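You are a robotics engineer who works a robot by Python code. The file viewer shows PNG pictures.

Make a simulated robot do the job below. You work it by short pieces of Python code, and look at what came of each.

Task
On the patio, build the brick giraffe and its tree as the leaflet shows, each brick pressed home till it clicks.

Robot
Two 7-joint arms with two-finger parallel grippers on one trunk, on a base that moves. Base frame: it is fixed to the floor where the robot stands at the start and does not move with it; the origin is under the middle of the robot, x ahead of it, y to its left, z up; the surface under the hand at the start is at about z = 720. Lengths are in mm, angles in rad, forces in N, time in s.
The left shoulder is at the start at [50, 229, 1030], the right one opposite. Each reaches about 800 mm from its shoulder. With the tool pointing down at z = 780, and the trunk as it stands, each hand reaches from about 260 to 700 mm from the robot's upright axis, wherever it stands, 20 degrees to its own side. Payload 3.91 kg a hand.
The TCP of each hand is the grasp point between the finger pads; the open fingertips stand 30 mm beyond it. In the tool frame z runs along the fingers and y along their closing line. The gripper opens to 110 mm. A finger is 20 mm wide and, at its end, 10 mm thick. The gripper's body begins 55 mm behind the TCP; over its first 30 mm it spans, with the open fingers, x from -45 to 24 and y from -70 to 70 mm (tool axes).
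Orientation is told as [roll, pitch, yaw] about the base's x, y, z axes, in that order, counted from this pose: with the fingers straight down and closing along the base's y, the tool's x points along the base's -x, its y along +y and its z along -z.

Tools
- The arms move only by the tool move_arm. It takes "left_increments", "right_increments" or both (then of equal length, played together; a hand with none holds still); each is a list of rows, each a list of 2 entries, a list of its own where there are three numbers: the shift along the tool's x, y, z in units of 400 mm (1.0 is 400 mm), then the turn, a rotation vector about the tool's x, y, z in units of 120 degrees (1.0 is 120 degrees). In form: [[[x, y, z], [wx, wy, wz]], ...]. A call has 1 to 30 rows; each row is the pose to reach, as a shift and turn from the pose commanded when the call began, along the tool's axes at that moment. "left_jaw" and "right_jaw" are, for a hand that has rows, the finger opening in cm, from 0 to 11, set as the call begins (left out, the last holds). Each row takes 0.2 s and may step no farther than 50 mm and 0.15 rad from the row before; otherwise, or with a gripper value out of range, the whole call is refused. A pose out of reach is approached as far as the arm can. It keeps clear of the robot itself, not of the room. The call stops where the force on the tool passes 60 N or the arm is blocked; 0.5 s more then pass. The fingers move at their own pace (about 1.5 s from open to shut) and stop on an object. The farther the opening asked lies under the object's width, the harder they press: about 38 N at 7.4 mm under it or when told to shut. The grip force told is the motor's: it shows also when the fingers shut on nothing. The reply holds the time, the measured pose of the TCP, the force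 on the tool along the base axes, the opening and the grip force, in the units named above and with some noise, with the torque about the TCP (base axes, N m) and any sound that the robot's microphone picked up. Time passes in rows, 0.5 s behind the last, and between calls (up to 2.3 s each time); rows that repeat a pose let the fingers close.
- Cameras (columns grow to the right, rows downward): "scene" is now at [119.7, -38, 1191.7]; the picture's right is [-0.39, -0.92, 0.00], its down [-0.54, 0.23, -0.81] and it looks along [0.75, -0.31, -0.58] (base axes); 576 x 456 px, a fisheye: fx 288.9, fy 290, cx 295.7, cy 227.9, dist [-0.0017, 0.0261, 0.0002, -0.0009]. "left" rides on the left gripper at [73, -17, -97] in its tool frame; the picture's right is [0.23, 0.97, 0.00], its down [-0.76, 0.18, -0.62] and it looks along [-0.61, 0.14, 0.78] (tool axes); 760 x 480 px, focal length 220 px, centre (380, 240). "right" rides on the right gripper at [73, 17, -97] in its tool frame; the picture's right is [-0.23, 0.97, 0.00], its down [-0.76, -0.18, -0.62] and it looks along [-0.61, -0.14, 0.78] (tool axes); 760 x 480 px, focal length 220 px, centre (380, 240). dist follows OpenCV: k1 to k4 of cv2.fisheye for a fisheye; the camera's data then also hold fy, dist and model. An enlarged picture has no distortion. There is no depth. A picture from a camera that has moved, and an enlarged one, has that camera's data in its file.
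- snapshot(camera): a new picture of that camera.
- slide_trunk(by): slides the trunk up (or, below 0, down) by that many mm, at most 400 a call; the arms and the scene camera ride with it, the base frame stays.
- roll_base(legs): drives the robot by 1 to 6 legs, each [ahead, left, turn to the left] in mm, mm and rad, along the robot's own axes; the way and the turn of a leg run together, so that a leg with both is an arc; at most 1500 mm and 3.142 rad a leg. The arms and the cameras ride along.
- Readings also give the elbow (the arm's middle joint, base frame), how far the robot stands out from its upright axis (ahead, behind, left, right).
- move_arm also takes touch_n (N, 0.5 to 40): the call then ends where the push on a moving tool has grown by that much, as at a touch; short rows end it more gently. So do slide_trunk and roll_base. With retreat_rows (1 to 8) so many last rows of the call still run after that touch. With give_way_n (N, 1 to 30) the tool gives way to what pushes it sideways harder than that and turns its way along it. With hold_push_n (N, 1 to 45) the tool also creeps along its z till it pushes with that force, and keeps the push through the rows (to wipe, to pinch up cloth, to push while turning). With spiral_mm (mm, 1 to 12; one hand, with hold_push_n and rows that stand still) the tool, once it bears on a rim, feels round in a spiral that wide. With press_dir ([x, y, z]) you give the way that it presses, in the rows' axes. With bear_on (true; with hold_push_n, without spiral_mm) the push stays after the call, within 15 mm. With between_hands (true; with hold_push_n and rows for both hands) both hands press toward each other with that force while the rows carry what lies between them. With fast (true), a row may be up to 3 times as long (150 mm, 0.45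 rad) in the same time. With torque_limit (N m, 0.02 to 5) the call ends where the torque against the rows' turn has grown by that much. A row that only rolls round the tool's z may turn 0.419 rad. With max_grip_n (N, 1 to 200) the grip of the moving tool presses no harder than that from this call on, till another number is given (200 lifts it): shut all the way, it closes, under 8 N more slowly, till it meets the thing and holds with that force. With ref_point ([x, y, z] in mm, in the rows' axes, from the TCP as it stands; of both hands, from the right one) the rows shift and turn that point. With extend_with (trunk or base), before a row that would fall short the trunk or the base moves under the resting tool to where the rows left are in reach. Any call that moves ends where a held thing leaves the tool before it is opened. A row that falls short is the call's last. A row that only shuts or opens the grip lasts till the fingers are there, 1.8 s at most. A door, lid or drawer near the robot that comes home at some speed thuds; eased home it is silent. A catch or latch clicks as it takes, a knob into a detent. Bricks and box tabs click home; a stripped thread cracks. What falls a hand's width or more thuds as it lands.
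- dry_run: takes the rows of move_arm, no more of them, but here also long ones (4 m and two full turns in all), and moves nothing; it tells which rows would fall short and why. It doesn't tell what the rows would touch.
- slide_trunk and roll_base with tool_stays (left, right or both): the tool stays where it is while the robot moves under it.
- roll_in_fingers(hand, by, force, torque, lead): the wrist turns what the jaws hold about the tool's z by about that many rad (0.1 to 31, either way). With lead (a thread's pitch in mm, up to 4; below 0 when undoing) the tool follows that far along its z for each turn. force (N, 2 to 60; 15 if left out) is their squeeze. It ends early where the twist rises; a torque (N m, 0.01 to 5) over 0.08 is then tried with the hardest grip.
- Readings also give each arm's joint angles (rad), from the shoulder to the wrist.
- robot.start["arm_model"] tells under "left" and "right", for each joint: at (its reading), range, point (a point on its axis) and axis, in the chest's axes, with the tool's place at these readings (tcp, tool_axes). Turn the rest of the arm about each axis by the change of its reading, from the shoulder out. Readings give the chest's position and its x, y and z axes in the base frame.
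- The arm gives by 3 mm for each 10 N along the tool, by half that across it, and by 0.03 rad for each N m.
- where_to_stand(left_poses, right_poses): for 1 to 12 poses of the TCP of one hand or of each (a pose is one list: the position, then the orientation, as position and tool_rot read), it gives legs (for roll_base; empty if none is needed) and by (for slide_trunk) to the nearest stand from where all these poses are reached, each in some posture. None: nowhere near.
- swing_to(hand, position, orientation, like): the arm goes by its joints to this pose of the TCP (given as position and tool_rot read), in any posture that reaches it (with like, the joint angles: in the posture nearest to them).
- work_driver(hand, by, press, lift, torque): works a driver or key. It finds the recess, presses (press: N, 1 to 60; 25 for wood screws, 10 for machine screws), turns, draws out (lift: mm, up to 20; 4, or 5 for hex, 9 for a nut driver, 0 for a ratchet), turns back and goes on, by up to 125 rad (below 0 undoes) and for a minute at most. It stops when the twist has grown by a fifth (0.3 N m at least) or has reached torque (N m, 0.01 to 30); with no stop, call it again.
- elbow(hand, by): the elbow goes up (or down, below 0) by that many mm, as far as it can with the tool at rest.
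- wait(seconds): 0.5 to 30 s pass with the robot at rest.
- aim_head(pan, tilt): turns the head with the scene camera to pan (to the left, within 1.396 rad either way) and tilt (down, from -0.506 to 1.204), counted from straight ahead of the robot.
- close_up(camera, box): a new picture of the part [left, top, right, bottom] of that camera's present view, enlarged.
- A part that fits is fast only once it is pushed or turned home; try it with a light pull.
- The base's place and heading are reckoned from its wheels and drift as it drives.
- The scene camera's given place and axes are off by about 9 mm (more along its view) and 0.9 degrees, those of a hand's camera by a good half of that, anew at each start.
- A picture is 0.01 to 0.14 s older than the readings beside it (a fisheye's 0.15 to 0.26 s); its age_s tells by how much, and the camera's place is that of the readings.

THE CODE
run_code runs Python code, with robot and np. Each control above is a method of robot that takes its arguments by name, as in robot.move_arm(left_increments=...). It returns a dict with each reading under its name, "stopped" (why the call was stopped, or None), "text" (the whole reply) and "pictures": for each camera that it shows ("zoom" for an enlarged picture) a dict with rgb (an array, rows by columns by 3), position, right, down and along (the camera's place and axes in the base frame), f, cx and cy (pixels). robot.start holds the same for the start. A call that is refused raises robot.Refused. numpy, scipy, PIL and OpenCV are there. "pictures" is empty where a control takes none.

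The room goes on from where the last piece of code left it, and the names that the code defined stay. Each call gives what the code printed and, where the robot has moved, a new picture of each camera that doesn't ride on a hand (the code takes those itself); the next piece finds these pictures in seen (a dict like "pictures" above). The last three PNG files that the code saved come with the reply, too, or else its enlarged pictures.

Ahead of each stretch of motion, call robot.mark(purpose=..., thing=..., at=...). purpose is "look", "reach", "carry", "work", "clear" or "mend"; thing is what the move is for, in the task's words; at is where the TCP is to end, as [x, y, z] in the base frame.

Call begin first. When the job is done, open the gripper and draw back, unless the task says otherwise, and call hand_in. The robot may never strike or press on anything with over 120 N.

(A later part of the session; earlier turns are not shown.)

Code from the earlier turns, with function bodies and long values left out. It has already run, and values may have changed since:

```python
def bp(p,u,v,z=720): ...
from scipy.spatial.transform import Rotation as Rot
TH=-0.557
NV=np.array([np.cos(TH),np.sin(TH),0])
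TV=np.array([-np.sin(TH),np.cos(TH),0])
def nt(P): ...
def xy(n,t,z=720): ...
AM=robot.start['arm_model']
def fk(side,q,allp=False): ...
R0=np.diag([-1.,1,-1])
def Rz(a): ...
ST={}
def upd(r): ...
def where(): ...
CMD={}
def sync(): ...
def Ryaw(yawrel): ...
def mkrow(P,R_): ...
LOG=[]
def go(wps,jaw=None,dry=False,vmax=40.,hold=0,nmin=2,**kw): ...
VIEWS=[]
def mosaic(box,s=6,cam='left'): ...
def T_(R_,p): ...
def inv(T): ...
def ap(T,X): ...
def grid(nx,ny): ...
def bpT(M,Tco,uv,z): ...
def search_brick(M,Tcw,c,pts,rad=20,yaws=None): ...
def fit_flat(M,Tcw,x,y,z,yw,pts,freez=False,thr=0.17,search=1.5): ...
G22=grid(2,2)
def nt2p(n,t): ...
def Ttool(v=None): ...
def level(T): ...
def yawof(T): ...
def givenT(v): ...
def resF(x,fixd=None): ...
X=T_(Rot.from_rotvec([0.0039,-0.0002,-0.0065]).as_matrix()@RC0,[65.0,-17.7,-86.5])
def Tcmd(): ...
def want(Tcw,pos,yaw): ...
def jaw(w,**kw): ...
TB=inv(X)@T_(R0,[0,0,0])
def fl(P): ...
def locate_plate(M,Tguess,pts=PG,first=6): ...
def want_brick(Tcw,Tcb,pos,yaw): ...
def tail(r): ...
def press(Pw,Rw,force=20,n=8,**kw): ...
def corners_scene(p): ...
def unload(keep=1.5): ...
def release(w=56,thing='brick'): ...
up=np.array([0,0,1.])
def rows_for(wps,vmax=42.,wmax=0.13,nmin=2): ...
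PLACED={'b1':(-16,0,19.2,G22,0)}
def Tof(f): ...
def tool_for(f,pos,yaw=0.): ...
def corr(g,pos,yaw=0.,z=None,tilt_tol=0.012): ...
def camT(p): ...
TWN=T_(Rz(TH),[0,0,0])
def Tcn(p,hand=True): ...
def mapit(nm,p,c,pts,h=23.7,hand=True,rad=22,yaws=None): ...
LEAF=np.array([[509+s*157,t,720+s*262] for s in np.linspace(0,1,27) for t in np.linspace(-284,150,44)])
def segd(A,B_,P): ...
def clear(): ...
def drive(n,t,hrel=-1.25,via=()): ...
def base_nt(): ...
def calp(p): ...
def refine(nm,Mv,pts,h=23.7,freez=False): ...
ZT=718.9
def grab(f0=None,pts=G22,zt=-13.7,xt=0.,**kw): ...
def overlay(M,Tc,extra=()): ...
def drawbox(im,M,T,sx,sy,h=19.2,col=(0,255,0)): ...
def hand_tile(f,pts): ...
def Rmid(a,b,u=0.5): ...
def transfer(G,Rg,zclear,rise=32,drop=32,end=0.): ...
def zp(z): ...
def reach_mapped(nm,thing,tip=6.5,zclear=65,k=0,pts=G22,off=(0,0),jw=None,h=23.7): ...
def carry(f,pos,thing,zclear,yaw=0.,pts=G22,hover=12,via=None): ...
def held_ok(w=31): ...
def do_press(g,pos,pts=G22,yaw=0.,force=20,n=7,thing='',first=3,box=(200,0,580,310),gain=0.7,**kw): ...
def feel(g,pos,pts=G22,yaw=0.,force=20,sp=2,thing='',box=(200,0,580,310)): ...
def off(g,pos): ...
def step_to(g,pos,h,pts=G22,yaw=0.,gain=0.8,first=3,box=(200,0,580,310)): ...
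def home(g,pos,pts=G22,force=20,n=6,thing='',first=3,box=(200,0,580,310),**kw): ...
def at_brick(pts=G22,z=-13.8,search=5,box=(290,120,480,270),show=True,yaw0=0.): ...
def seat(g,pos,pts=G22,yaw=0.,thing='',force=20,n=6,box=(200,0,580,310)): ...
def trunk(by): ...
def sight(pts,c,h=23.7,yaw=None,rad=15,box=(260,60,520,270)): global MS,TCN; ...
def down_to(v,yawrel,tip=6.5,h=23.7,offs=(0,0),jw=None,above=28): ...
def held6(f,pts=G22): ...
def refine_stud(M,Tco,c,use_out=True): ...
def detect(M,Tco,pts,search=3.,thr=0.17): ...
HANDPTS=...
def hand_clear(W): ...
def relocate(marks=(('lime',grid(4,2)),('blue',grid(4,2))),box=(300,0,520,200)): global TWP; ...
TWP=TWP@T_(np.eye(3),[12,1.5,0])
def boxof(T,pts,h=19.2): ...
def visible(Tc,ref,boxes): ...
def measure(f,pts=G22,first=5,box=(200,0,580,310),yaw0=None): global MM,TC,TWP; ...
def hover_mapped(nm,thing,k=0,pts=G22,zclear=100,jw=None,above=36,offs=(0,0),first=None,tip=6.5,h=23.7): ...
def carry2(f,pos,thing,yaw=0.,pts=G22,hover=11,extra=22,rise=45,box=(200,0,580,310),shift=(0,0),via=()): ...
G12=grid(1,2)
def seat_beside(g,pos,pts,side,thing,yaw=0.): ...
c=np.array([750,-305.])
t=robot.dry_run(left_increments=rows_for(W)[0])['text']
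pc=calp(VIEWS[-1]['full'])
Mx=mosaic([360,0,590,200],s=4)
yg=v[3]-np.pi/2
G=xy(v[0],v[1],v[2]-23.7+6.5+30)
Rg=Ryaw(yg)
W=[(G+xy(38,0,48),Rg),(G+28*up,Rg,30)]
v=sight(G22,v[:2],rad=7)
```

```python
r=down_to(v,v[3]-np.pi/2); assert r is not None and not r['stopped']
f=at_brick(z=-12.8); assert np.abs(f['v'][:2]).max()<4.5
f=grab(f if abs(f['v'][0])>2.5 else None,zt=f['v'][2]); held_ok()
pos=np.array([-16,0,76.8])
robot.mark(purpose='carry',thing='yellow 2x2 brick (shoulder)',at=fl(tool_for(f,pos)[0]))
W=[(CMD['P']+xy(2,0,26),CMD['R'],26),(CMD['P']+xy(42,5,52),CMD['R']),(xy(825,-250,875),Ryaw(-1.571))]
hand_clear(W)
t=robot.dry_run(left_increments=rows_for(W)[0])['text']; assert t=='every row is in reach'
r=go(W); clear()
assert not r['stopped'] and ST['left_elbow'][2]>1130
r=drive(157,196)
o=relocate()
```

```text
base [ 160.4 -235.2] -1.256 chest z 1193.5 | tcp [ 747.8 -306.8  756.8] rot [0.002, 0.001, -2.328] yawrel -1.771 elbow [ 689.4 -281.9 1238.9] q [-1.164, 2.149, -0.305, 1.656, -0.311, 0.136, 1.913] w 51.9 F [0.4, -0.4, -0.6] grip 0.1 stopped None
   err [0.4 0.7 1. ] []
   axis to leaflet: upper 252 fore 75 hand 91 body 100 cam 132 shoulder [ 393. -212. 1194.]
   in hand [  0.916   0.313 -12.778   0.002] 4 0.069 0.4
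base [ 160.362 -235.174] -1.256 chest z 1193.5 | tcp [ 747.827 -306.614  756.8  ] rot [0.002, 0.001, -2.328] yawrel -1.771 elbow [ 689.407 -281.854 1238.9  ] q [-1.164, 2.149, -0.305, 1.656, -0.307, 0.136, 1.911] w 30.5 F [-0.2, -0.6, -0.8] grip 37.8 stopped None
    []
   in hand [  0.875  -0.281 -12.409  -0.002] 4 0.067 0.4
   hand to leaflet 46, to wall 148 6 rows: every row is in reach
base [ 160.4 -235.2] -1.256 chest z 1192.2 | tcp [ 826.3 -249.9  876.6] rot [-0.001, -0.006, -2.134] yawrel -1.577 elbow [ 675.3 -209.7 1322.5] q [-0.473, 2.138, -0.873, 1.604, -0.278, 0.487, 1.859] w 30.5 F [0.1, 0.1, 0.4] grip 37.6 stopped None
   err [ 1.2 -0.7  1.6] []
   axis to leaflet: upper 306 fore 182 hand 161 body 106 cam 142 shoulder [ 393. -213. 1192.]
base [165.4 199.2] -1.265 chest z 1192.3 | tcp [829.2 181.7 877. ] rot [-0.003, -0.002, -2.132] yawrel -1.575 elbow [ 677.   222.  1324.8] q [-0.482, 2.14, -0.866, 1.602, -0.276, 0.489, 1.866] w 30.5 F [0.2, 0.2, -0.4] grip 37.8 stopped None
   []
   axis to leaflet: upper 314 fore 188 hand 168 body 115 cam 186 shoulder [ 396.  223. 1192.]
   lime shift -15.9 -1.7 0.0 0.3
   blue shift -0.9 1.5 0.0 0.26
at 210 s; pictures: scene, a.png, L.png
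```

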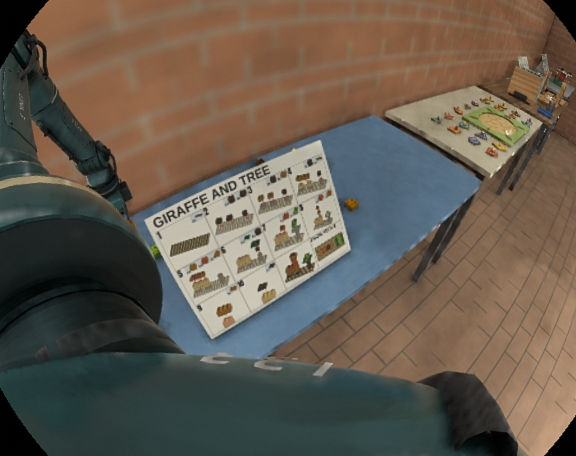

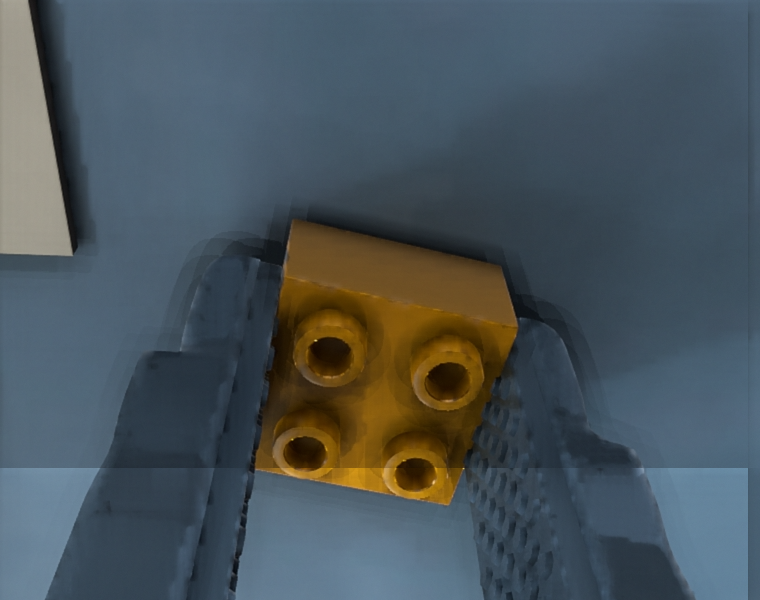

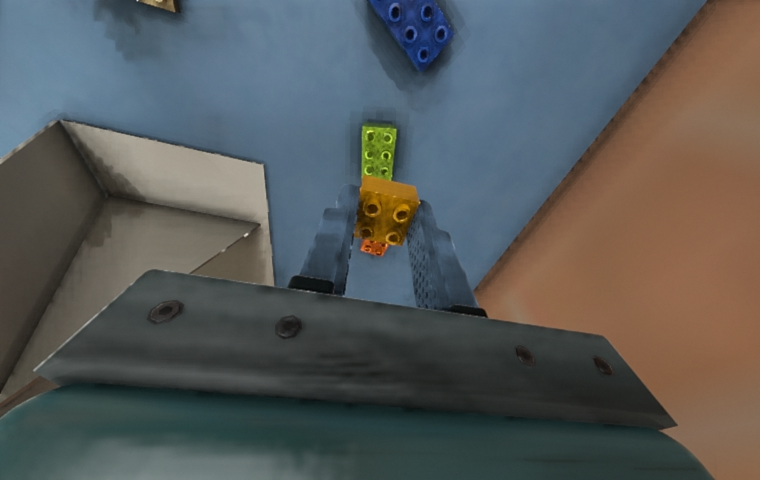

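```python
Pf,Rf=tool_for(f,pos)
g=carry2(f,pos,'yellow 2x2 brick (shoulder)',shift=(6,0),via=[(xy(730,300,875),Rf)])
if g is not None:
    print(off(g,pos))
```

```text
base [165.4 199.8] -1.265 chest z 1192.1 | tcp [607.9 366.3 829.1] rot [-0.003, -0.003, -2.132] yawrel -1.575 elbow [ 639.4  367.1 1316. ] q [0.401, 2.098, -2.087, 2.218, -0.325, -0.171, 1.328] w 30.5 F [-1.2, 0.2, 0.0] grip 38.3 stopped None
   err [ 3.5  1.8 -0.9] []
   axis to leaflet: upper 339 fore 230 hand 219 body 221 cam 303 shoulder [ 396.  223. 1192.]
   plate [605.676 355.359 729.635] -1.5817 35 0.058
   in hand [  0.807  -0.284 -12.459   0.003] 4 0.102 | on plate [-10.367  -0.528  86.207  -0.003  -0.002   0.01 ]
[ 5.633 -0.528  9.407]
at 212 s; pictures: scene, a.png
```

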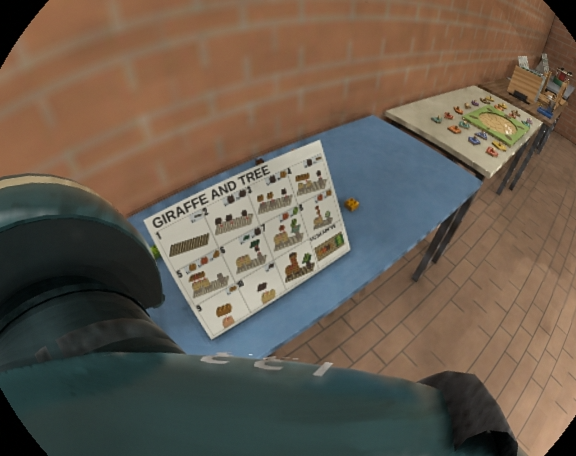

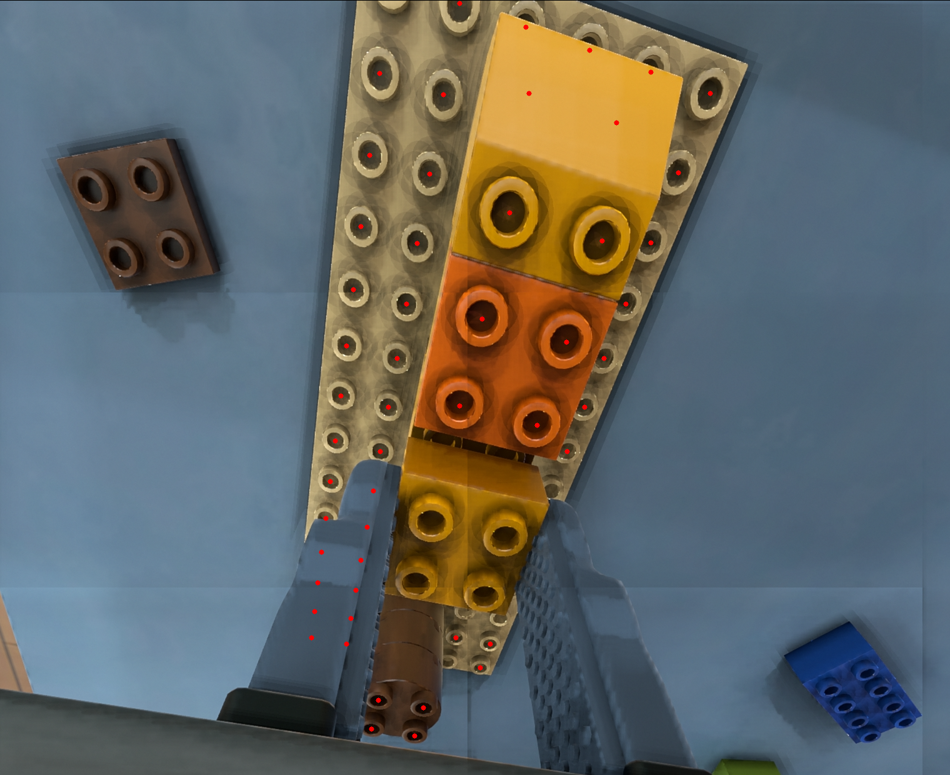

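```python
def enter(g,pos,pts,yaw=0.,box=(200,0,580,310)):
    g=step_to(g,pos,2.6,pts,yaw,box=box); o=off(g,pos)
    if o[2]>3.7 and np.hypot(*o[:2])>0.55 and ST['left_force'][2]<2.0:
        g=step_to(g,pos,2.6,pts,yaw,box=box); o=off(g,pos)
    return g,(o[2]<3.7 or np.hypot(*o[:2])<0.55)
def seat_beside(g,pos,pts,side,thing,yaw=0.):
    g=step_to(g,pos+[0.6*side,0,0],6.0,pts,yaw)
    if np.hypot(*off(g,pos)[:2])>1.6: g=step_to(g,pos+[0.2*side,0,0],5.3,pts,yaw)
    g,e=enter(g,pos,pts,yaw)
    if not e: print('NOT ENTERED'); return g,False
    return home(g,pos,pts,20,6,thing)
def seat(g,pos,pts=G22,yaw=0.,thing='',force=20,n=6,box=(200,0,580,310)):
    ext=np.linalg.norm(pts,axis=1).max()
    def err(g): return np.hypot(*off(g,pos)[:2])+abs(corr(g,pos,yaw)[3][2])*min(ext,25)*0.5
    if err(g)>0.7 or off(g,pos)[2]>9: g=step_to(g,pos,6.0,pts,yaw,box=box)
    if err(g)>1.5: g=step_to(g,pos,5.3,pts,yaw,box=box)
    g,e=enter(g,pos,pts,yaw,box)
    if not e: print('NOT ENTERED'); return g,False
    return home(g,pos,pts,force,n,thing,box=box)
g,ok=seat_beside(g,pos,G22,+1,'yellow 2x2 brick (shoulder)')
```

```text
cmd [-5.033  0.528 -3.407] F [-0.9, 0.5, 0.2] elbow [ 641.  371. 1316.] []
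   plate [606.978 354.397 731.56 ] -1.5823 33 0.058
   in hand [  0.801  -0.291 -12.45    0.003] 4 0.101 | on plate [-14.431  -0.347  82.657  -0.003  -0.002  -0.   ]
   now off [ 0.969 -0.347  5.857]
   cmd [-1.369  0.347 -0.557] F [0.2, 0.6, -0.6] elbow [ 641.  373. 1312.] []
   plate [607.271 355.609 730.408] -1.5819 35 0.051
   in hand [  0.793  -0.291 -12.437   0.003] 4 0.105 | on plate [-15.282   0.213  82.565  -0.003  -0.002   0.   ]
   now off [0.518 0.213 5.765]
   cmd [-0.718 -0.213 -3.165] F [-0.3, -1.7, 5.0] elbow [ 640.  371. 1312.] []
   plate [607.789 355.26  729.189] -1.5804 33 0.053
   in hand [  0.799  -0.289 -12.448   0.003] 4 0.106 | on plate [-16.511  -0.913  81.151   0.001  -0.003  -0.   ]
   now off [-0.511 -0.913  4.351]
NOT ENTERED
at 214 s; pictures: scene, a.png
```

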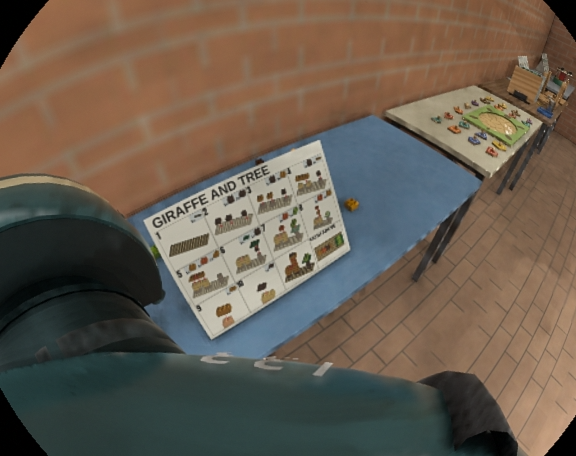

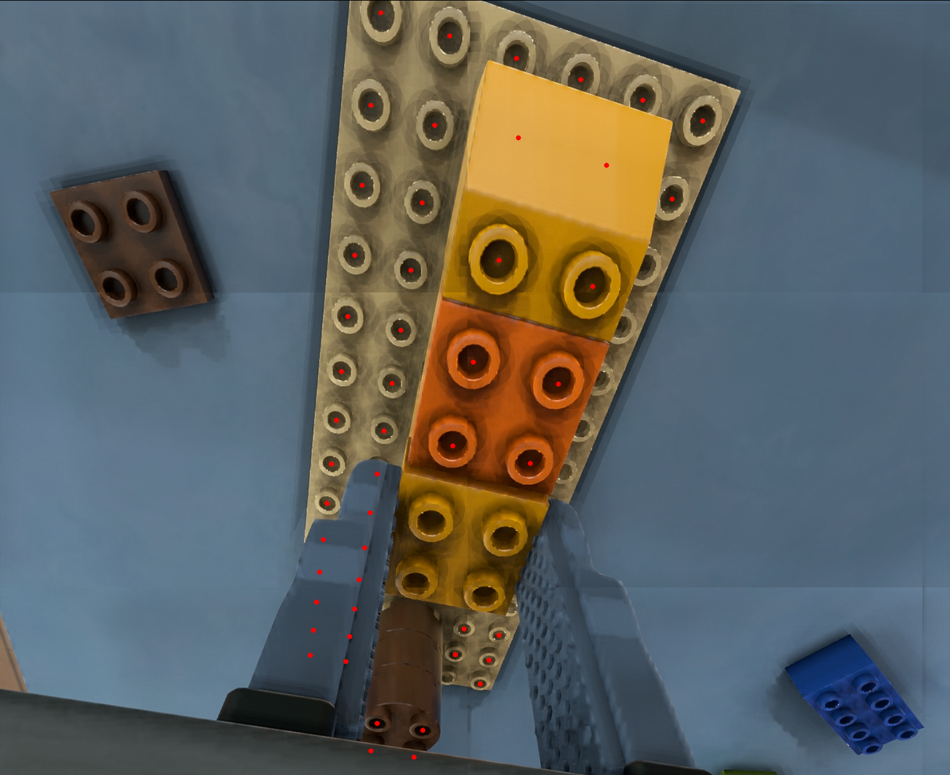

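```python
def relift(g,pos,pts,yaw=0.,box=(200,0,580,310)):
    o=off(g,pos); Fz=max(0,ST['left_force'][2])
    robot.mark(purpose='mend',thing='brick resting on the studs',at=fl(np.array(ST['left_position'])+up))
    Pu=CMD['P']+(0.3*Fz+1.0)*up; P=Pu-TWP[:3,:3]@np.r_[o[:2],0]*0.9
    r=upd(robot.move_arm(left_increments=[mkrow(Pu,CMD['R']),mkrow(P,CMD['R'])])); CMD['P']=P
    g=measure(g,pts,first=3,box=box); print('   now off',off(g,pos),'F',ST['left_force']); return g
g=relift(g,pos,G22)
g,e=enter(g,pos,G22)
if e: g,ok=home(g,pos,G22,20,6,'yellow 2x2 brick (shoulder)')
```

```text
plate [607.246 354.717 730.571] -1.581 33 0.07
   in hand [  0.796  -0.294 -12.443   0.003] 4 0.103 | on plate [-15.311   0.518  81.901  -0.003  -0.002   0.001]
   now off [0.689 0.518 5.101] F [-0.2, 0.5, -0.3]
   cmd [-0.689 -0.518 -2.501] F [0.9, -1.2, 4.2] elbow [ 644.  370. 1313.] []
   plate [607.703 354.468 730.62 ] -1.5826 33 0.064
   in hand [  0.793  -0.29  -12.438   0.003] 4 0.109 | on plate [-16.201   0.067  80.207  -0.002  -0.003   0.001]
   now off [-0.201  0.067  3.407]
base [165.361 199.821] -1.265 chest z 1192.2 | tcp [607.211 372.032 819.9  ] rot [0.006, -0.002, -2.141] yawrel -1.584 elbow [ 645.804  370.974 1305.   ] q [0.426, 2.061, -2.128, 2.185, -0.431, -0.185, 1.422] w 30.5 F [-1.0, -2.0, 21.5] grip 38.0 stopped None
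    1.4 s ['heard: click'] torque [0.0, -0.05, 0.03]
   plate [606.657 354.651 730.468] -1.5817 30 0.044
   in hand [  0.784  -0.292 -12.419   0.003] 4 0.099 | on plate [-16.131  -0.041  76.935   0.002   0.      0.001]
   SEATED [-0.131 -0.041  0.135]
at 217 s; pictures: scene, a.png
```

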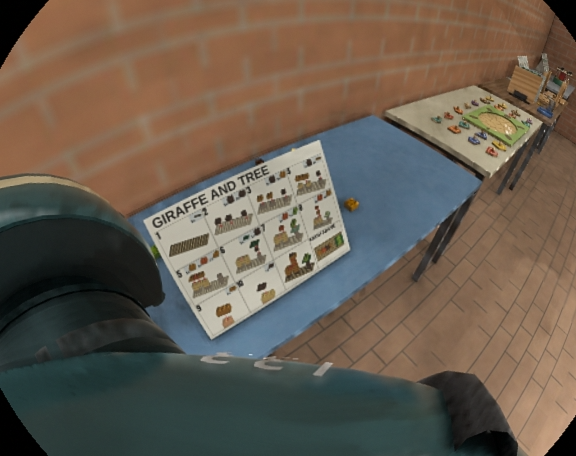

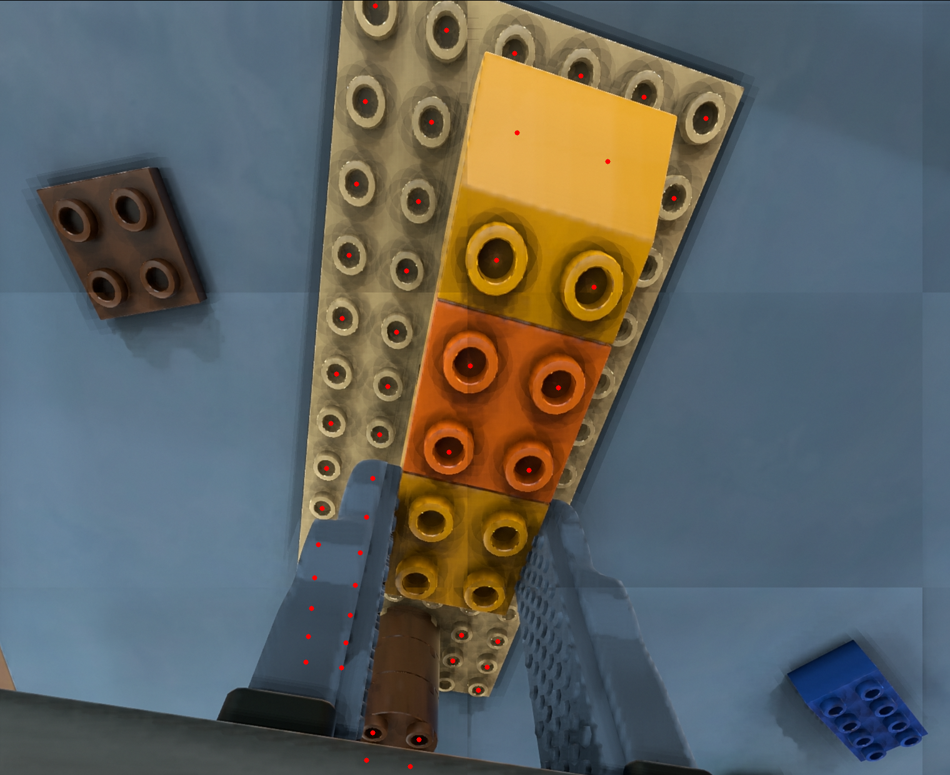

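```python
PLACED['y3']=(-16,0,76.8,G22,0)
release(54,'yellow 2x2 brick (shoulder)')
def Rlean(yawrel,L_): return Rz(TH+yawrel)@Rot.from_euler('y',-L_).as_matrix()@R0
LEAN=np.radians(15)
print(nt(Rlean(0,LEAN)[:,2]))
LEAF[:,1]+=0
for yg in (-0.05,-0.25):
    W=[(CMD['P']+38*up,CMD['R'],26),(xy(745,320,875),Rlean(-0.9,0.1)),(xy(890,246,875),Rlean(yg,LEAN))]
    hand_clear(W)
    hand_clear(W+[(xy(965,246,800),Rlean(yg,LEAN)),(xy(973,246,755),Rlean(yg,LEAN))])
```

```text
unloaded F [1.6, 0.1, 4.0] []
base [165.361 199.821] -1.265 chest z 1192.5 | tcp [607.42  369.806 819.8  ] rot [0.006, -0.002, -2.141] yawrel -1.584 elbow [ 646.118  368.578 1305.3  ] q [0.417, 2.061, -2.122, 2.192, -0.426, -0.194, 1.419] w 54.5 F [0.0, 0.1, 0.3] grip 0.0 stopped None
    []
[ 0.259 -0.    -0.966]
   hand to leaflet 114, to wall 120 15 rows: every row is in reach
   hand to leaflet 115, to wall 37 19 rows: left hand would fall short: row 18, 19 (row 18: joint 1, 7 at its end (1 is at the shoulder); short by 30.0 mm and 0.0 rad; another posture of the arm reaches the last pose; with extend_with the robot looks for a place from which the rows are in reach)
   hand to leaflet 114, to wall 107 13 rows: every row is in reach
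   hand to leaflet 114, to wall 24 17 rows: every row is in reach
at 219 s; pictures: scene
```

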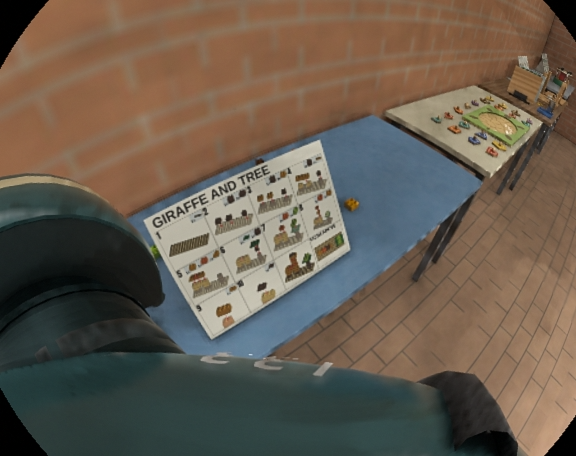

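```python
def chestT(): return T_(np.array(ST['chest axes']).T,ST['chest position'])
def ik_near(P,R_,q0,it=150):
    C=chestT(); Pl=ap(inv(C),P)[0]; Rl=C[:3,:3].T@R_
    q=np.array(q0,float); rg=np.array(AM['left']['range'])
    for k in range(it):
        p,Rr,pts,axs=fk('left',q,True); e=np.r_[(Pl-p)/300,Rot.from_matrix(Rl@Rr.T).as_rotvec()]
        J=np.vstack([np.cross(axs,p-pts).T/300,axs.T]); Ji=J.T@np.linalg.inv(J@J.T+1e-4*np.eye(6))
        dq=Ji@e+(np.eye(7)-Ji@J)@(np.array(q0)-q)*0.2*(k<it-20); dq*=min(1,0.2/max(np.abs(dq).max(),1e-9)); q=np.clip(q+dq,rg[:,0]+.02,rg[:,1]-.02)
    return q,np.linalg.norm(e[:3])*300
def simswing(q0,q1):
    C=chestT()
    for u in np.linspace(0,1,9):
        p,Rr,pts,_=fk('left',q0+(q1-q0)*u,True); P=ap(C,p)[0]; Rw=C[:3,:3]@Rr
        Xh=np.vstack([HANDPTS,[[0,35,30],[0,-35,30]]])@Rw.T+P; Xh=np.c_[Xh@NV,Xh@TV,Xh[:,2]]
        print('  ',nt(P).round(),'tilt',round(np.degrees(np.arccos(-Rw[2,2]))),'elbow',nt(ap(C,pts[3])[0]).round(),'leaf',round(np.linalg.norm(Xh[:,None]-LEAF[None],axis=2).min()))
qa,e=ik_near(CMD['P']+xy(10,0,55),CMD['R'],ST['left_joint angles']); print(qa,e)
like=[0.9,1.8,-1.6,1.3,2.2,-0.9,0.3]
Pt=xy(890,246,875); Rt_=Rlean(-0.05,LEAN)
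qb,e=ik_near(Pt,Rt_,like); print(qb,e); simswing(qa,qb)
qc,e=ik_near(xy(973,246,755),Rt_,qb); print(qc,e,nt(ap(chestT(),fk('left',qc,True)[2][3])[0]))
```

```text
[ 0.322  2.267 -2.004  2.272 -0.432 -0.056  1.41 ] 5.684341886080802e-14
[ 0.738  1.946 -1.597  1.545  1.711 -0.603  0.85 ] 1.797546735911271e-13
   [617. 370. 875.] tilt 0 elbow [ 614.  362. 1365.] leaf 180
   [673. 359. 865.] tilt 8 elbow [ 620.  369. 1352.] leaf 160
   [726. 350. 860.] tilt 15 elbow [ 626.  373. 1339.] leaf 140
   [772. 341. 859.] tilt 21 elbow [ 632.  377. 1326.] leaf 124
   [811. 332. 861.] tilt 24 elbow [ 637.  379. 1312.] leaf 128
   [842. 320. 863.] tilt 25 elbow [ 643.  380. 1299.] leaf 147
   [864. 303. 865.] tilt 24 elbow [ 648.  379. 1286.] leaf 144
   [880. 279. 869.] tilt 20 elbow [ 654.  377. 1274.] leaf 147
   [890. 246. 875.] tilt 15 elbow [ 659.  374. 1262.] leaf 129
[ 0.416  1.406 -1.464  0.71   2.326 -0.579  0.23 ] 5.684341886080802e-14 [ 694.121  285.927 1128.804]
at 219 s; pictures: none, as the robot has not moved
```

```python
c=np.array([980,-303.])
robot.mark(purpose='reach',thing='round brown brick',at=fl(xy(c[0]-7,c[1],755)))
r=go([(CMD['P']+xy(2,0,30),CMD['R'],26),(CMD['P']+xy(14,0,62),CMD['R'])])
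def rpyof(R_): return fl(Rot.from_matrix(R_@R0).as_euler('xyz'))
def swing(P,R_,like):
    r=upd(robot.swing_to(hand='left',position=fl(P),orientation=rpyof(R_),like=fl(like))); LOG.append(r['text'])
    if r['stopped']: sync()
    else: CMD['P']=np.array(P,float); CMD['R']=R_
    where(); print('  ',tail(r),np.array(ST['left_position'])-P); clear(); return r
r=swing(Pt,Rt_,qb)
assert not r['stopped'] and ST['left_elbow'][2]>1150 and np.linalg.norm(np.array(ST['left_position'])-Pt)<8
```

```text
base [165.4 199.8] -1.265 chest z 1192.6 | tcp [618.4 371.5 881.5] rot [0.004, -0.002, -2.141] yawrel -1.584 elbow [ 607.3  363.  1371.4] q [0.319, 2.295, -1.997, 2.274, -0.415, -0.026, 1.389] w 54.5 F [-0.4, -0.4, 0.4] grip 0.0 stopped None
   err [-1.7  3.1 -0.3] []
base [165.4 199.8] -1.265 chest z 1192.3 | tcp [888.7 246.1 874.9] rot [0.0, -0.262, -0.607] yawrel -0.05 elbow [ 659.3  375.2 1260.3] q [0.75, 1.948, -1.602, 1.546, 1.709, -0.609, 0.848] w 54.5 F [0.1, -1.2, 0.4] grip 0.1 stopped None
   [] [-1.   0.8 -0.1]
   axis to leaflet: upper 320 fore 217 hand 215 body 210 cam 150 shoulder [ 396.  224. 1192.]
at 223 s; pictures: scene
```

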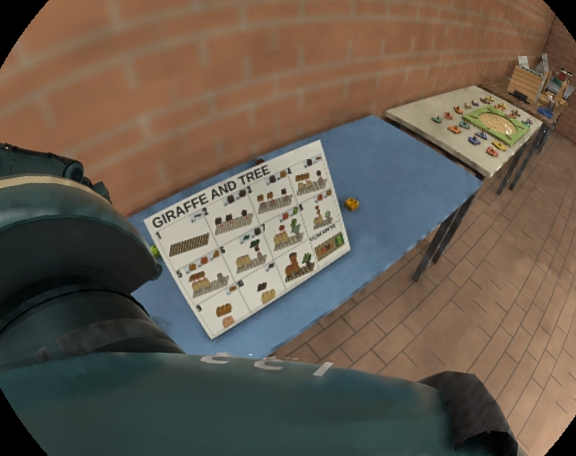

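```python
r=drive(162,-338)
v=sight(G22,c,rad=25,box=(240,80,520,290))
pc=calp(VIEWS[-1]['full'])
```

```text
base [ 161.3 -343.8] -1.249 chest z 1192.0 | tcp [ 887.8 -290.9  875.8] rot [0.001, -0.262, -0.595] yawrel -0.038 elbow [ 656.7 -166.9 1260.4] q [0.75, 1.948, -1.602, 1.543, 1.71, -0.609, 0.845] w 54.5 F [-0.3, -0.6, -0.4] grip 0.1 stopped None
   []
   axis to leaflet: upper 273 fore 179 hand 186 body 207 cam 123 shoulder [ 393. -319. 1192.]
   seen [ 979.124 -309.664  744.109   -0.042] 4 0.047 0.42 table 720.4
at 227 s; pictures: scene, L.png
```

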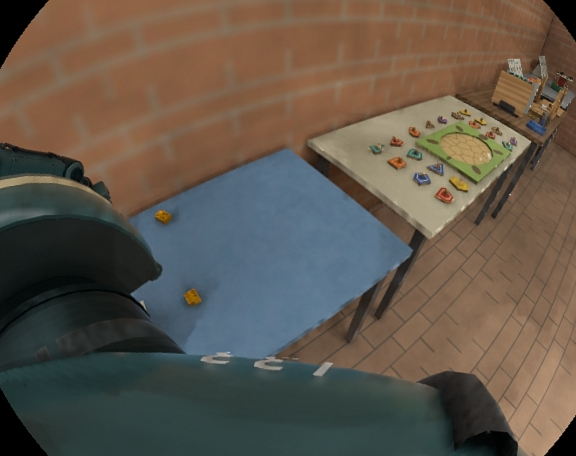

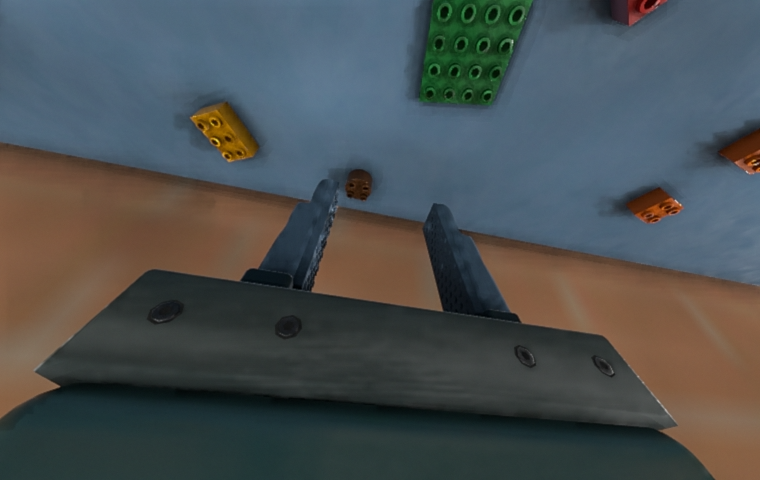

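```python
TB0=TB.copy()
def setlean(L_):
    global TB,LEANNOW
    TB=inv(X)@T_((Rot.from_euler('y',-L_).as_matrix()@R0).T,[0,0,0]); LEANNOW=L_
def lean_target(v,yawrel,L_,tip=7.,h=23.7,dx=1.5):
    Rg=Rlean(yawrel,L_); tp=xy(v[0],v[1],v[2]-h+tip)+dx*Rz(TH+yawrel)[:,0]
    return tp-30*Rg[:,2],Rg
G,Rg=lean_target([v[0],v[1],743.2],v[3],LEAN); print(nt(G))
W=[(G+xy(-12,0,36),Rg)]
hand_clear(W+[(G,Rg,20)])
r=go(W); clear()
v=sight(G22,v[:2],rad=7)
```

```text
[ 972.865 -309.404  755.478]
   hand to leaflet 120, to wall 38 6 rows: every row is in reach
base [ 161.3 -344.1] -1.249 chest z 1192.0 | tcp [ 961.2 -311.1  795.4] rot [0.001, -0.26, -0.595] yawrel -0.038 elbow [ 694.1 -237.7 1169.1] q [0.778, 1.546, -1.733, 0.941, 2.098, -0.597, 0.456] w 54.5 F [-0.5, -0.6, -0.3] grip 0.1 stopped None
   err [-0.6 -1.6  3.9] []
   axis to leaflet: upper 190 fore 160 hand 248 body 302 cam 224 shoulder [ 393. -319. 1192.]
   seen [ 981.227 -310.627  743.587   -0.042] 4 0.007 0.42 table 719.9
at 228 s; pictures: scene, L.png
```

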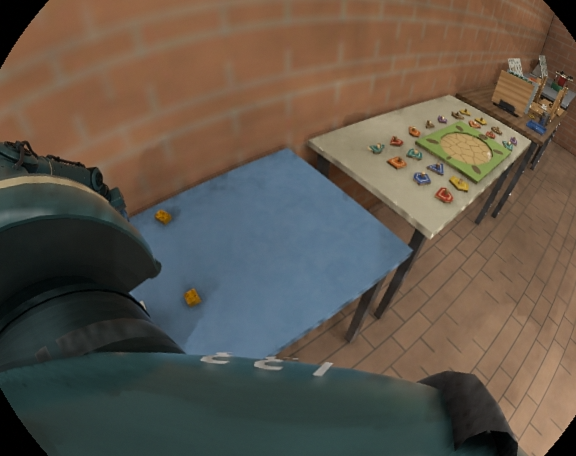

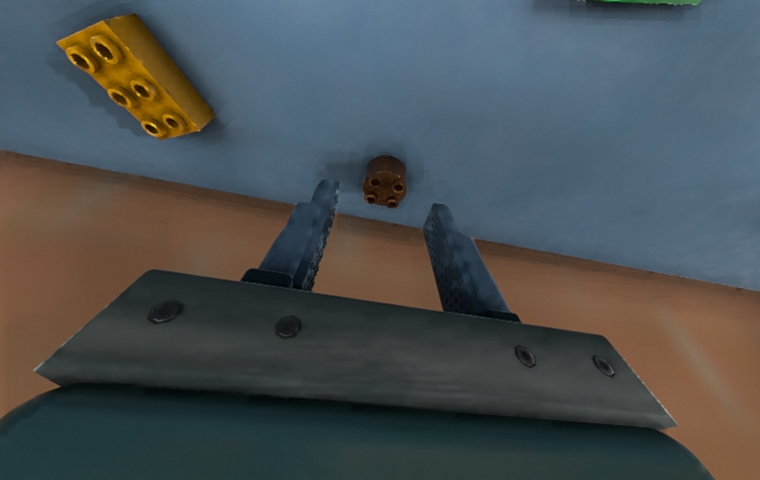

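```python
G,Rg=lean_target(v,v[3],LEAN)
G=G+(CMD['P']-(TWN@inv(X@TCN))[:3,3])*0.5; print(nt(G))
go([(G,Rg,20)],dry=True); r=go([(G,Rg,20)]); clear(); assert not r['stopped']
setlean(LEAN)
f=at_brick(z=-12.3,search=11)
```

```text
[ 973.385 -309.489  754.003]
3 rows: every row is in reach
base [ 161.3 -344.1] -1.249 chest z 1192.0 | tcp [ 974.5 -309.8  753.9] rot [0.001, -0.262, -0.595] yawrel -0.038 elbow [ 693.7 -270.1 1125.1] q [0.644, 1.365, -1.721, 0.663, 2.374, -0.593, 0.236] w 54.5 F [1.0, -1.2, 0.1] grip 0.0 stopped None
   err [ 0.8 -0.8 -0.1] []
   axis to leaflet: upper 145 fore 128 hand 264 body 332 cam 256 shoulder [ 393. -319. 1192.]
   in hand [  4.618  -0.789 -10.605  -0.003] 4 0.125 0.41
at 229 s; pictures: scene, a.png
```

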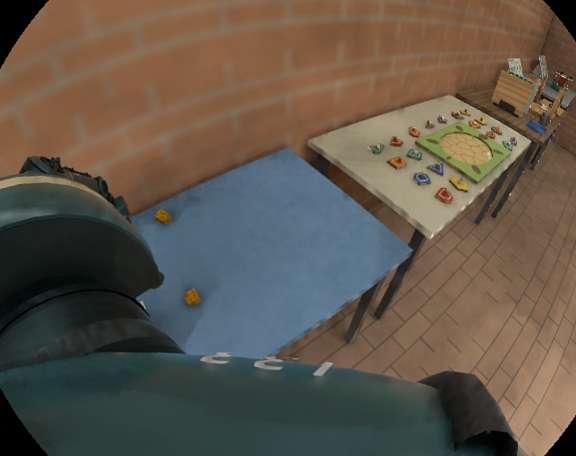

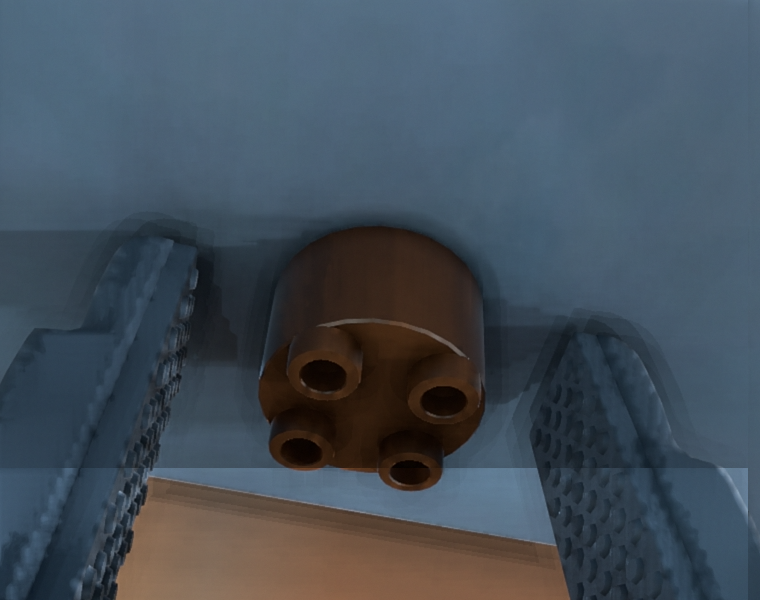

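```python
f=grab(None,zt=f['v'][2],search=11); held_ok()
pos=np.array([80,0,76.8]); Pf,Rf=tool_for(f,pos); print(nt(Pf),rpyof(Rf))
robot.mark(purpose='carry',thing='round brown brick (trunk, fourth)',at=fl(Pf))
W=[(CMD['P']+xy(-10,0,36),CMD['R'],26),(xy(900,-305,850),Rlean(-0.5,LEAN)),(xy(845,-300,885),Rlean(-1.2,LEAN))]
hand_clear(W); r=go(W); clear()
assert not r['stopped'] and ST['left_elbow'][2]>1150
r=drive(156,198)
o=relocate()
```

```text
base [ 161.311 -344.143] -1.249 chest z 1192.0 | tcp [ 974.545 -309.732  753.8  ] rot [0.001, -0.263, -0.604] yawrel -0.047 elbow [ 693.655 -270.137 1125.1  ] q [0.641, 1.367, -1.717, 0.663, 2.377, -0.592, 0.225] w 30.1 F [0.9, 0.2, 0.0] grip 38.4 stopped None
    []
   in hand [  4.906  -0.181 -10.983   0.002] 4 0.059 0.41
[606.031 279.559 818.251] [0.0, -0.2617993877991496, -2.140759873081917]
   hand to leaflet 95, to wall 40 12 rows: every row is in reach
base [ 161.3 -344.1] -1.249 chest z 1189.3 | tcp [ 844.9 -299.9  883.7] rot [-0.001, -0.266, -1.757] yawrel -1.2 elbow [ 624.2 -124.7 1249.8] q [1.052, 2.058, -1.791, 1.592, 2.072, -0.684, -0.696] w 30.2 F [0.2, 0.1, -0.2] grip 37.6 stopped None
   err [ 0.   0.2 -1.3] []
   axis to leaflet: upper 268 fore 171 hand 169 body 121 cam 126 shoulder [ 394. -320. 1189.]
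base [151.6 204.2] -1.248 chest z 1189.9 | tcp [834.9 253.3 883.9] rot [-0.002, -0.265, -1.752] yawrel -1.195 elbow [ 614.3  429.8 1250.7] q [1.051, 2.058, -1.791, 1.592, 2.072, -0.684, -0.695] w 30.2 F [0.1, 0.9, 0.2] grip 38.2 stopped None
   []
   axis to leaflet: upper 341 fore 231 hand 206 body 151 cam 228 shoulder [ 384.  231. 1190.]
   lime shift 6.4 1.8 0.0 0.37
   blue shift 6.0 1.7 0.0 0.41
at 236 s; pictures: scene, a.png, L.png
```

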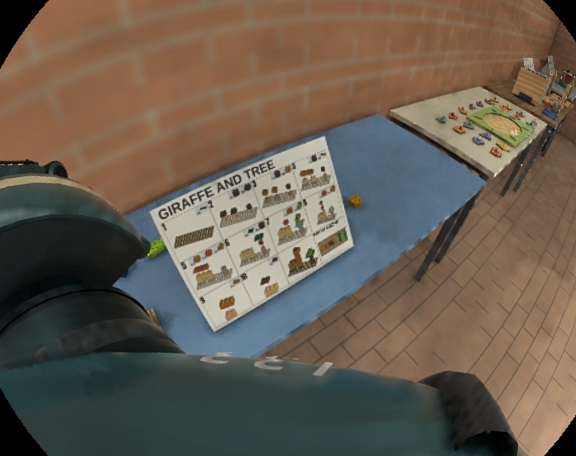

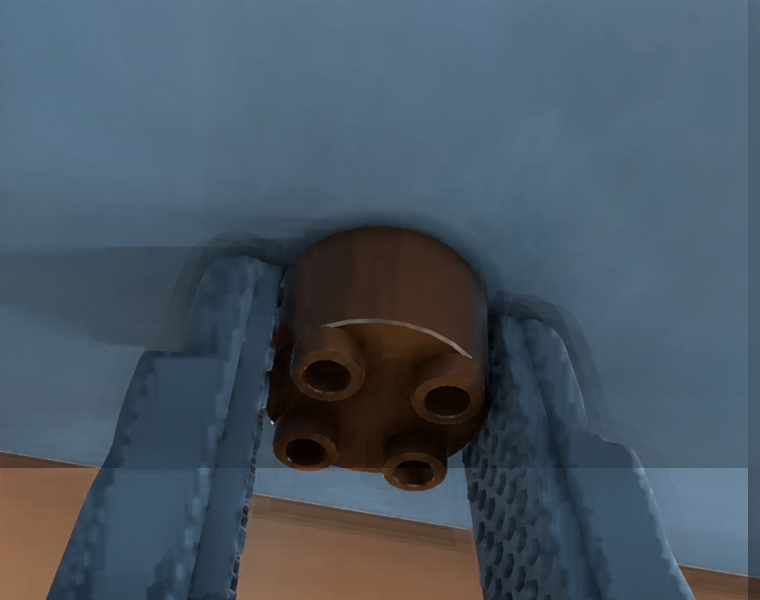

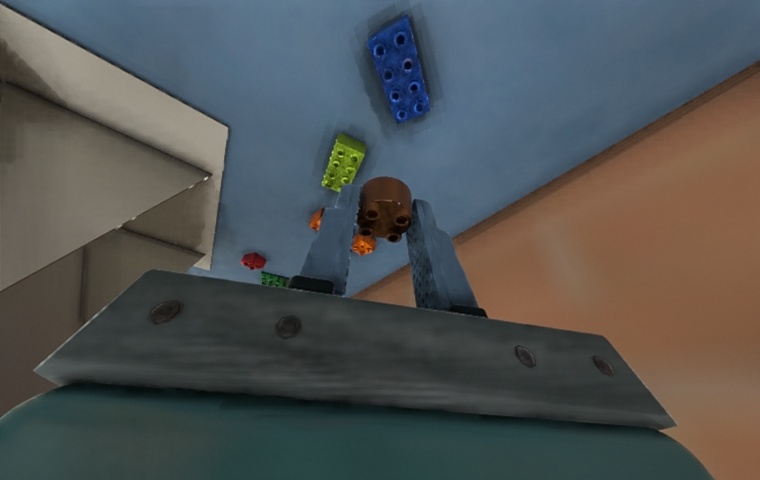

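```python
TWP=TWP@T_(np.eye(3),[6.2,1.7,0])
def press(Pw,Rw,force=20,n=8,**kw):
    row=mkrow(Pw,Rw); t0=ST['time_s']
    if abs(LEANNOW)>0.01: kw['press_dir']=fl(CMD['R'].T@np.array([0,0,-1.]))
    r=upd(robot.move_arm(left_increments=[row]*n,hold_push_n=force,**kw)); LOG.append(r['text']); where(); print('   ',round(ST['time_s']-t0,1),'s',tail(r),'torque',ST['left_torque']); return r
Pf,Rf=tool_for(f,pos)
g=carry2(f,pos,'round brown brick (trunk, fourth)',via=[(xy(715,270,870),Rf)])
if g is not None:
    print(off(g,pos)); T6,_=held6(g)
```

```text
base [151.6 204.5] -1.248 chest z 1190.4 | tcp [608.9 272.  827.2] rot [-0.001, -0.263, -2.137] yawrel -1.58 elbow [ 575.3  459.4 1274.6] q [0.99, 2.227, -2.196, 2.238, 1.157, -0.26, -0.251] w 30.2 F [0.0, 0.4, 0.2] grip 38.6 stopped None
   err [ 0.4 -1.8 -2.1] []
   axis to leaflet: upper 357 fore 187 hand 130 body 144 cam 231 shoulder [ 384.  231. 1190.]
   plate [605.823 348.859 730.23 ] -1.5836 28 0.048
   in hand [  4.612  -0.249 -10.975   0.001] 4 0.018 | on plate [80.973  2.595 86.571 -0.002 -0.001  0.005]
[0.973 2.595 9.771]
   6dof [  4.6679  -0.2379 -11.0245   0.0005  -0.002    0.0013] 4 0.01
at 238 s; pictures: scene, a.png
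```

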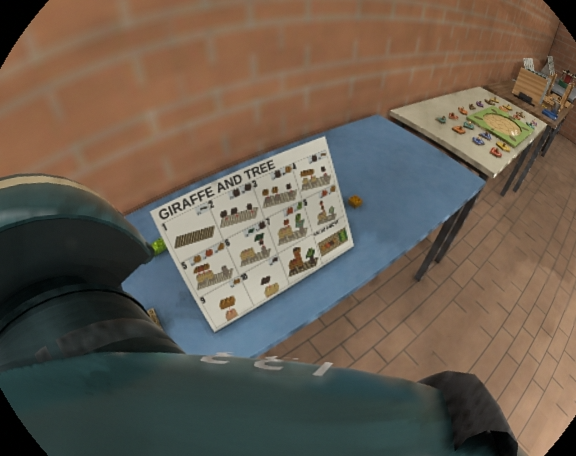

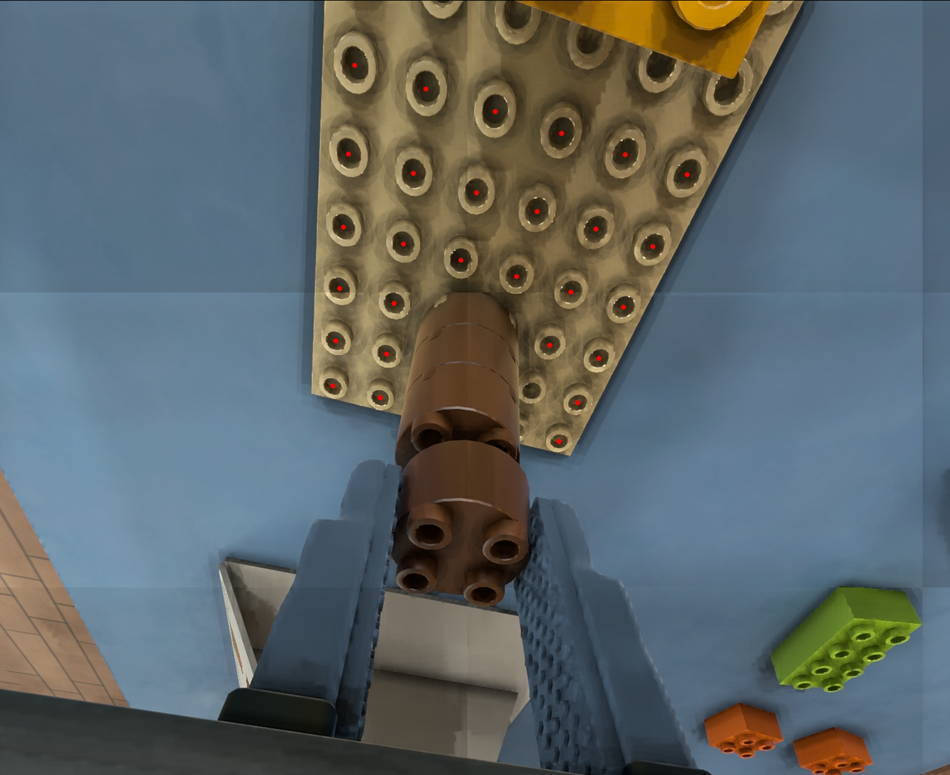

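```python
g,ok=seat(g,pos,thing='round brown brick (trunk, fourth)')
```

```text
cmd [-0.9732 -2.5951 -3.7714] F [-0.1, 0.4, 0.4] elbow [ 572.  459. 1273.] []
   plate [606.533 348.899 729.158] -1.5832 28 0.036
   in hand [  4.617  -0.25  -10.978   0.001] 4 0.015 | on plate [79.821 -0.763 84.065 -0.002  0.    -0.005]
   now off [-0.179 -0.763  7.265]
   cmd [ 0.179  0.763 -4.665] F [1.2, -0.6, 2.0] elbow [ 574.  464. 1269.] []
   plate [606.588 347.892 730.269] -1.5826 28 0.027
   in hand [  4.604  -0.251 -10.965   0.001] 4 0.02 | on plate [80.208  0.065 79.948 -0.    -0.001  0.004]
   now off [0.208 0.065 3.148]
base [151.578 204.549] -1.248 chest z 1190.1 | tcp [605.973 273.952 817.1  ] rot [0.003, -0.264, -2.138] yawrel -1.581 elbow [ 573.9    461.083 1262.9  ] q [1.061, 2.22, -2.262, 2.222, 1.082, -0.276, -0.206] w 30.2 F [3.9, 0.9, 19.1] grip 38.1 stopped None
    1.4 s ['heard: click'] torque [0.07, -0.04, -0.06]
   plate [606.759 348.287 730.435] -1.5835 28 0.039
   in hand [  4.622  -0.235 -10.977   0.001] 4 0.027 | on plate [80.295  0.002 76.616  0.001  0.     0.006]
   SEATED [ 0.295  0.002 -0.184]
at 241 s; pictures: scene, a.png
```

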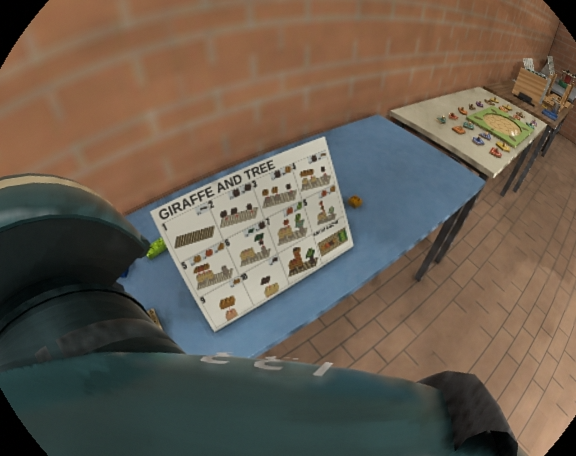

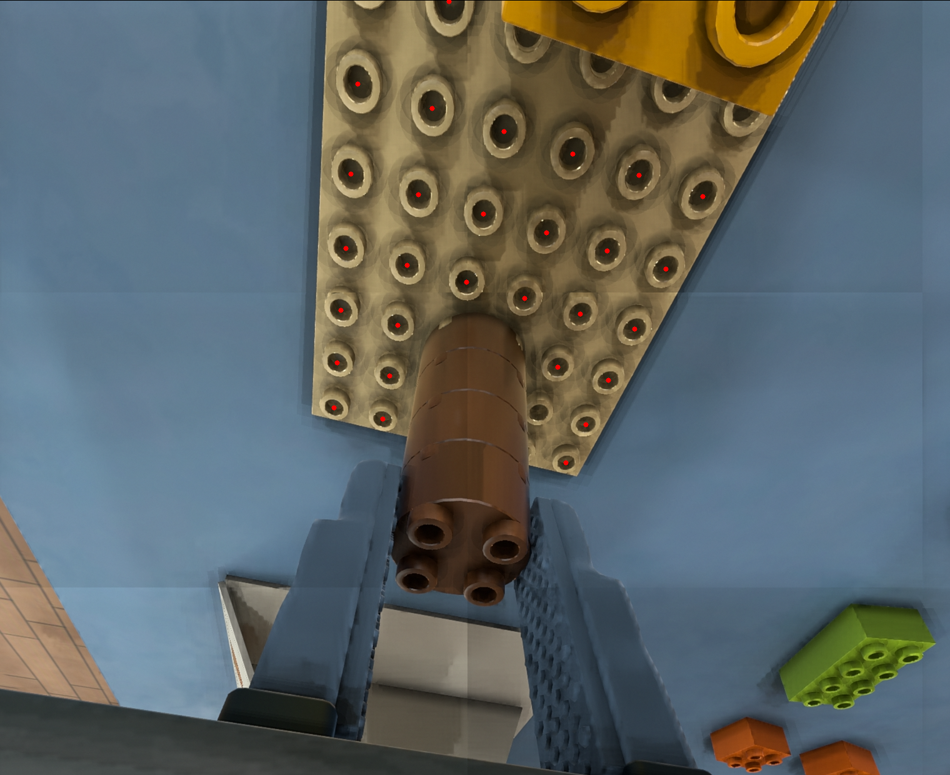

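```python
PLACED['r4']=(80,0,76.8,G22,0)
release(86,'round brown brick (trunk, fourth)'); setlean(0.)
G44=grid(4,4); c=np.array([841,-243.]); yg=0.17-np.pi/2
robot.mark(purpose='reach',thing='green 4x4 plate',at=fl(xy(c[0],c[1],750)))
W=[(CMD['P']+xy(0,6,36),CMD['R'],26),(xy(740,268,870),Rlean(-1.5,0.12)),(xy(842,195,860),Ryaw(yg))]
hand_clear(W)
t=robot.dry_run(left_increments=rows_for(W)[0])['text']; assert t=='every row is in reach'
r=go(W); clear()
assert not r['stopped'] and ST['left_elbow'][2]>1150
r=drive(158,-225)
v=sight(G44,c,h=10.9,yaw=0.17,rad=14)
```

```text
unloaded F [1.1, -0.3, 3.5] []
base [151.578 204.549] -1.248 chest z 1190.2 | tcp [605.059 272.205 816.9  ] rot [0.001, -0.262, -2.138] yawrel -1.581 elbow [ 574.395  465.396 1265.4  ] q [1.063, 2.22, -2.264, 2.224, 1.077, -0.278, -0.202] w 86.2 F [0.1, 0.0, 0.2] grip 0.0 stopped None
    []
   hand to leaflet 76, to wall 124 10 rows: every row is in reach
base [151.6 204.5] -1.248 chest z 1189.5 | tcp [842.  196.5 859.5] rot [-0.002, 0.003, -1.954] yawrel -1.397 elbow [ 664.3  361.  1225.8] q [0.744, 1.792, -1.449, 1.452, 1.871, -0.925, -0.583] w 86.2 F [0.2, -0.2, 0.5] grip 0.0 stopped None
   err [ 0.8  1.3 -0.5] []
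   axis to leaflet: upper 303 fore 192 hand 184 body 134 cam 192 shoulder [ 383.  231. 1189.]
base [ 158.8 -233.9] -1.25 chest z 1190.4 | tcp [ 851.  -247.3  860. ] rot [-0.001, 0.005, -1.961] yawrel -1.404 elbow [ 673.8  -81.6 1226.4] q [0.744, 1.792, -1.447, 1.456, 1.866, -0.923, -0.579] w 86.2 F [0.0, -0.8, -0.2] grip 0.1 stopped None
   []
   axis to leaflet: upper 243 fore 180 hand 186 body 136 cam 155 shoulder [ 392. -211. 1190.]
   seen [ 841.238 -243.645  730.125    0.165] 16 0.083 0.42 table 719.2
at 247 s; pictures: scene, L.png
```

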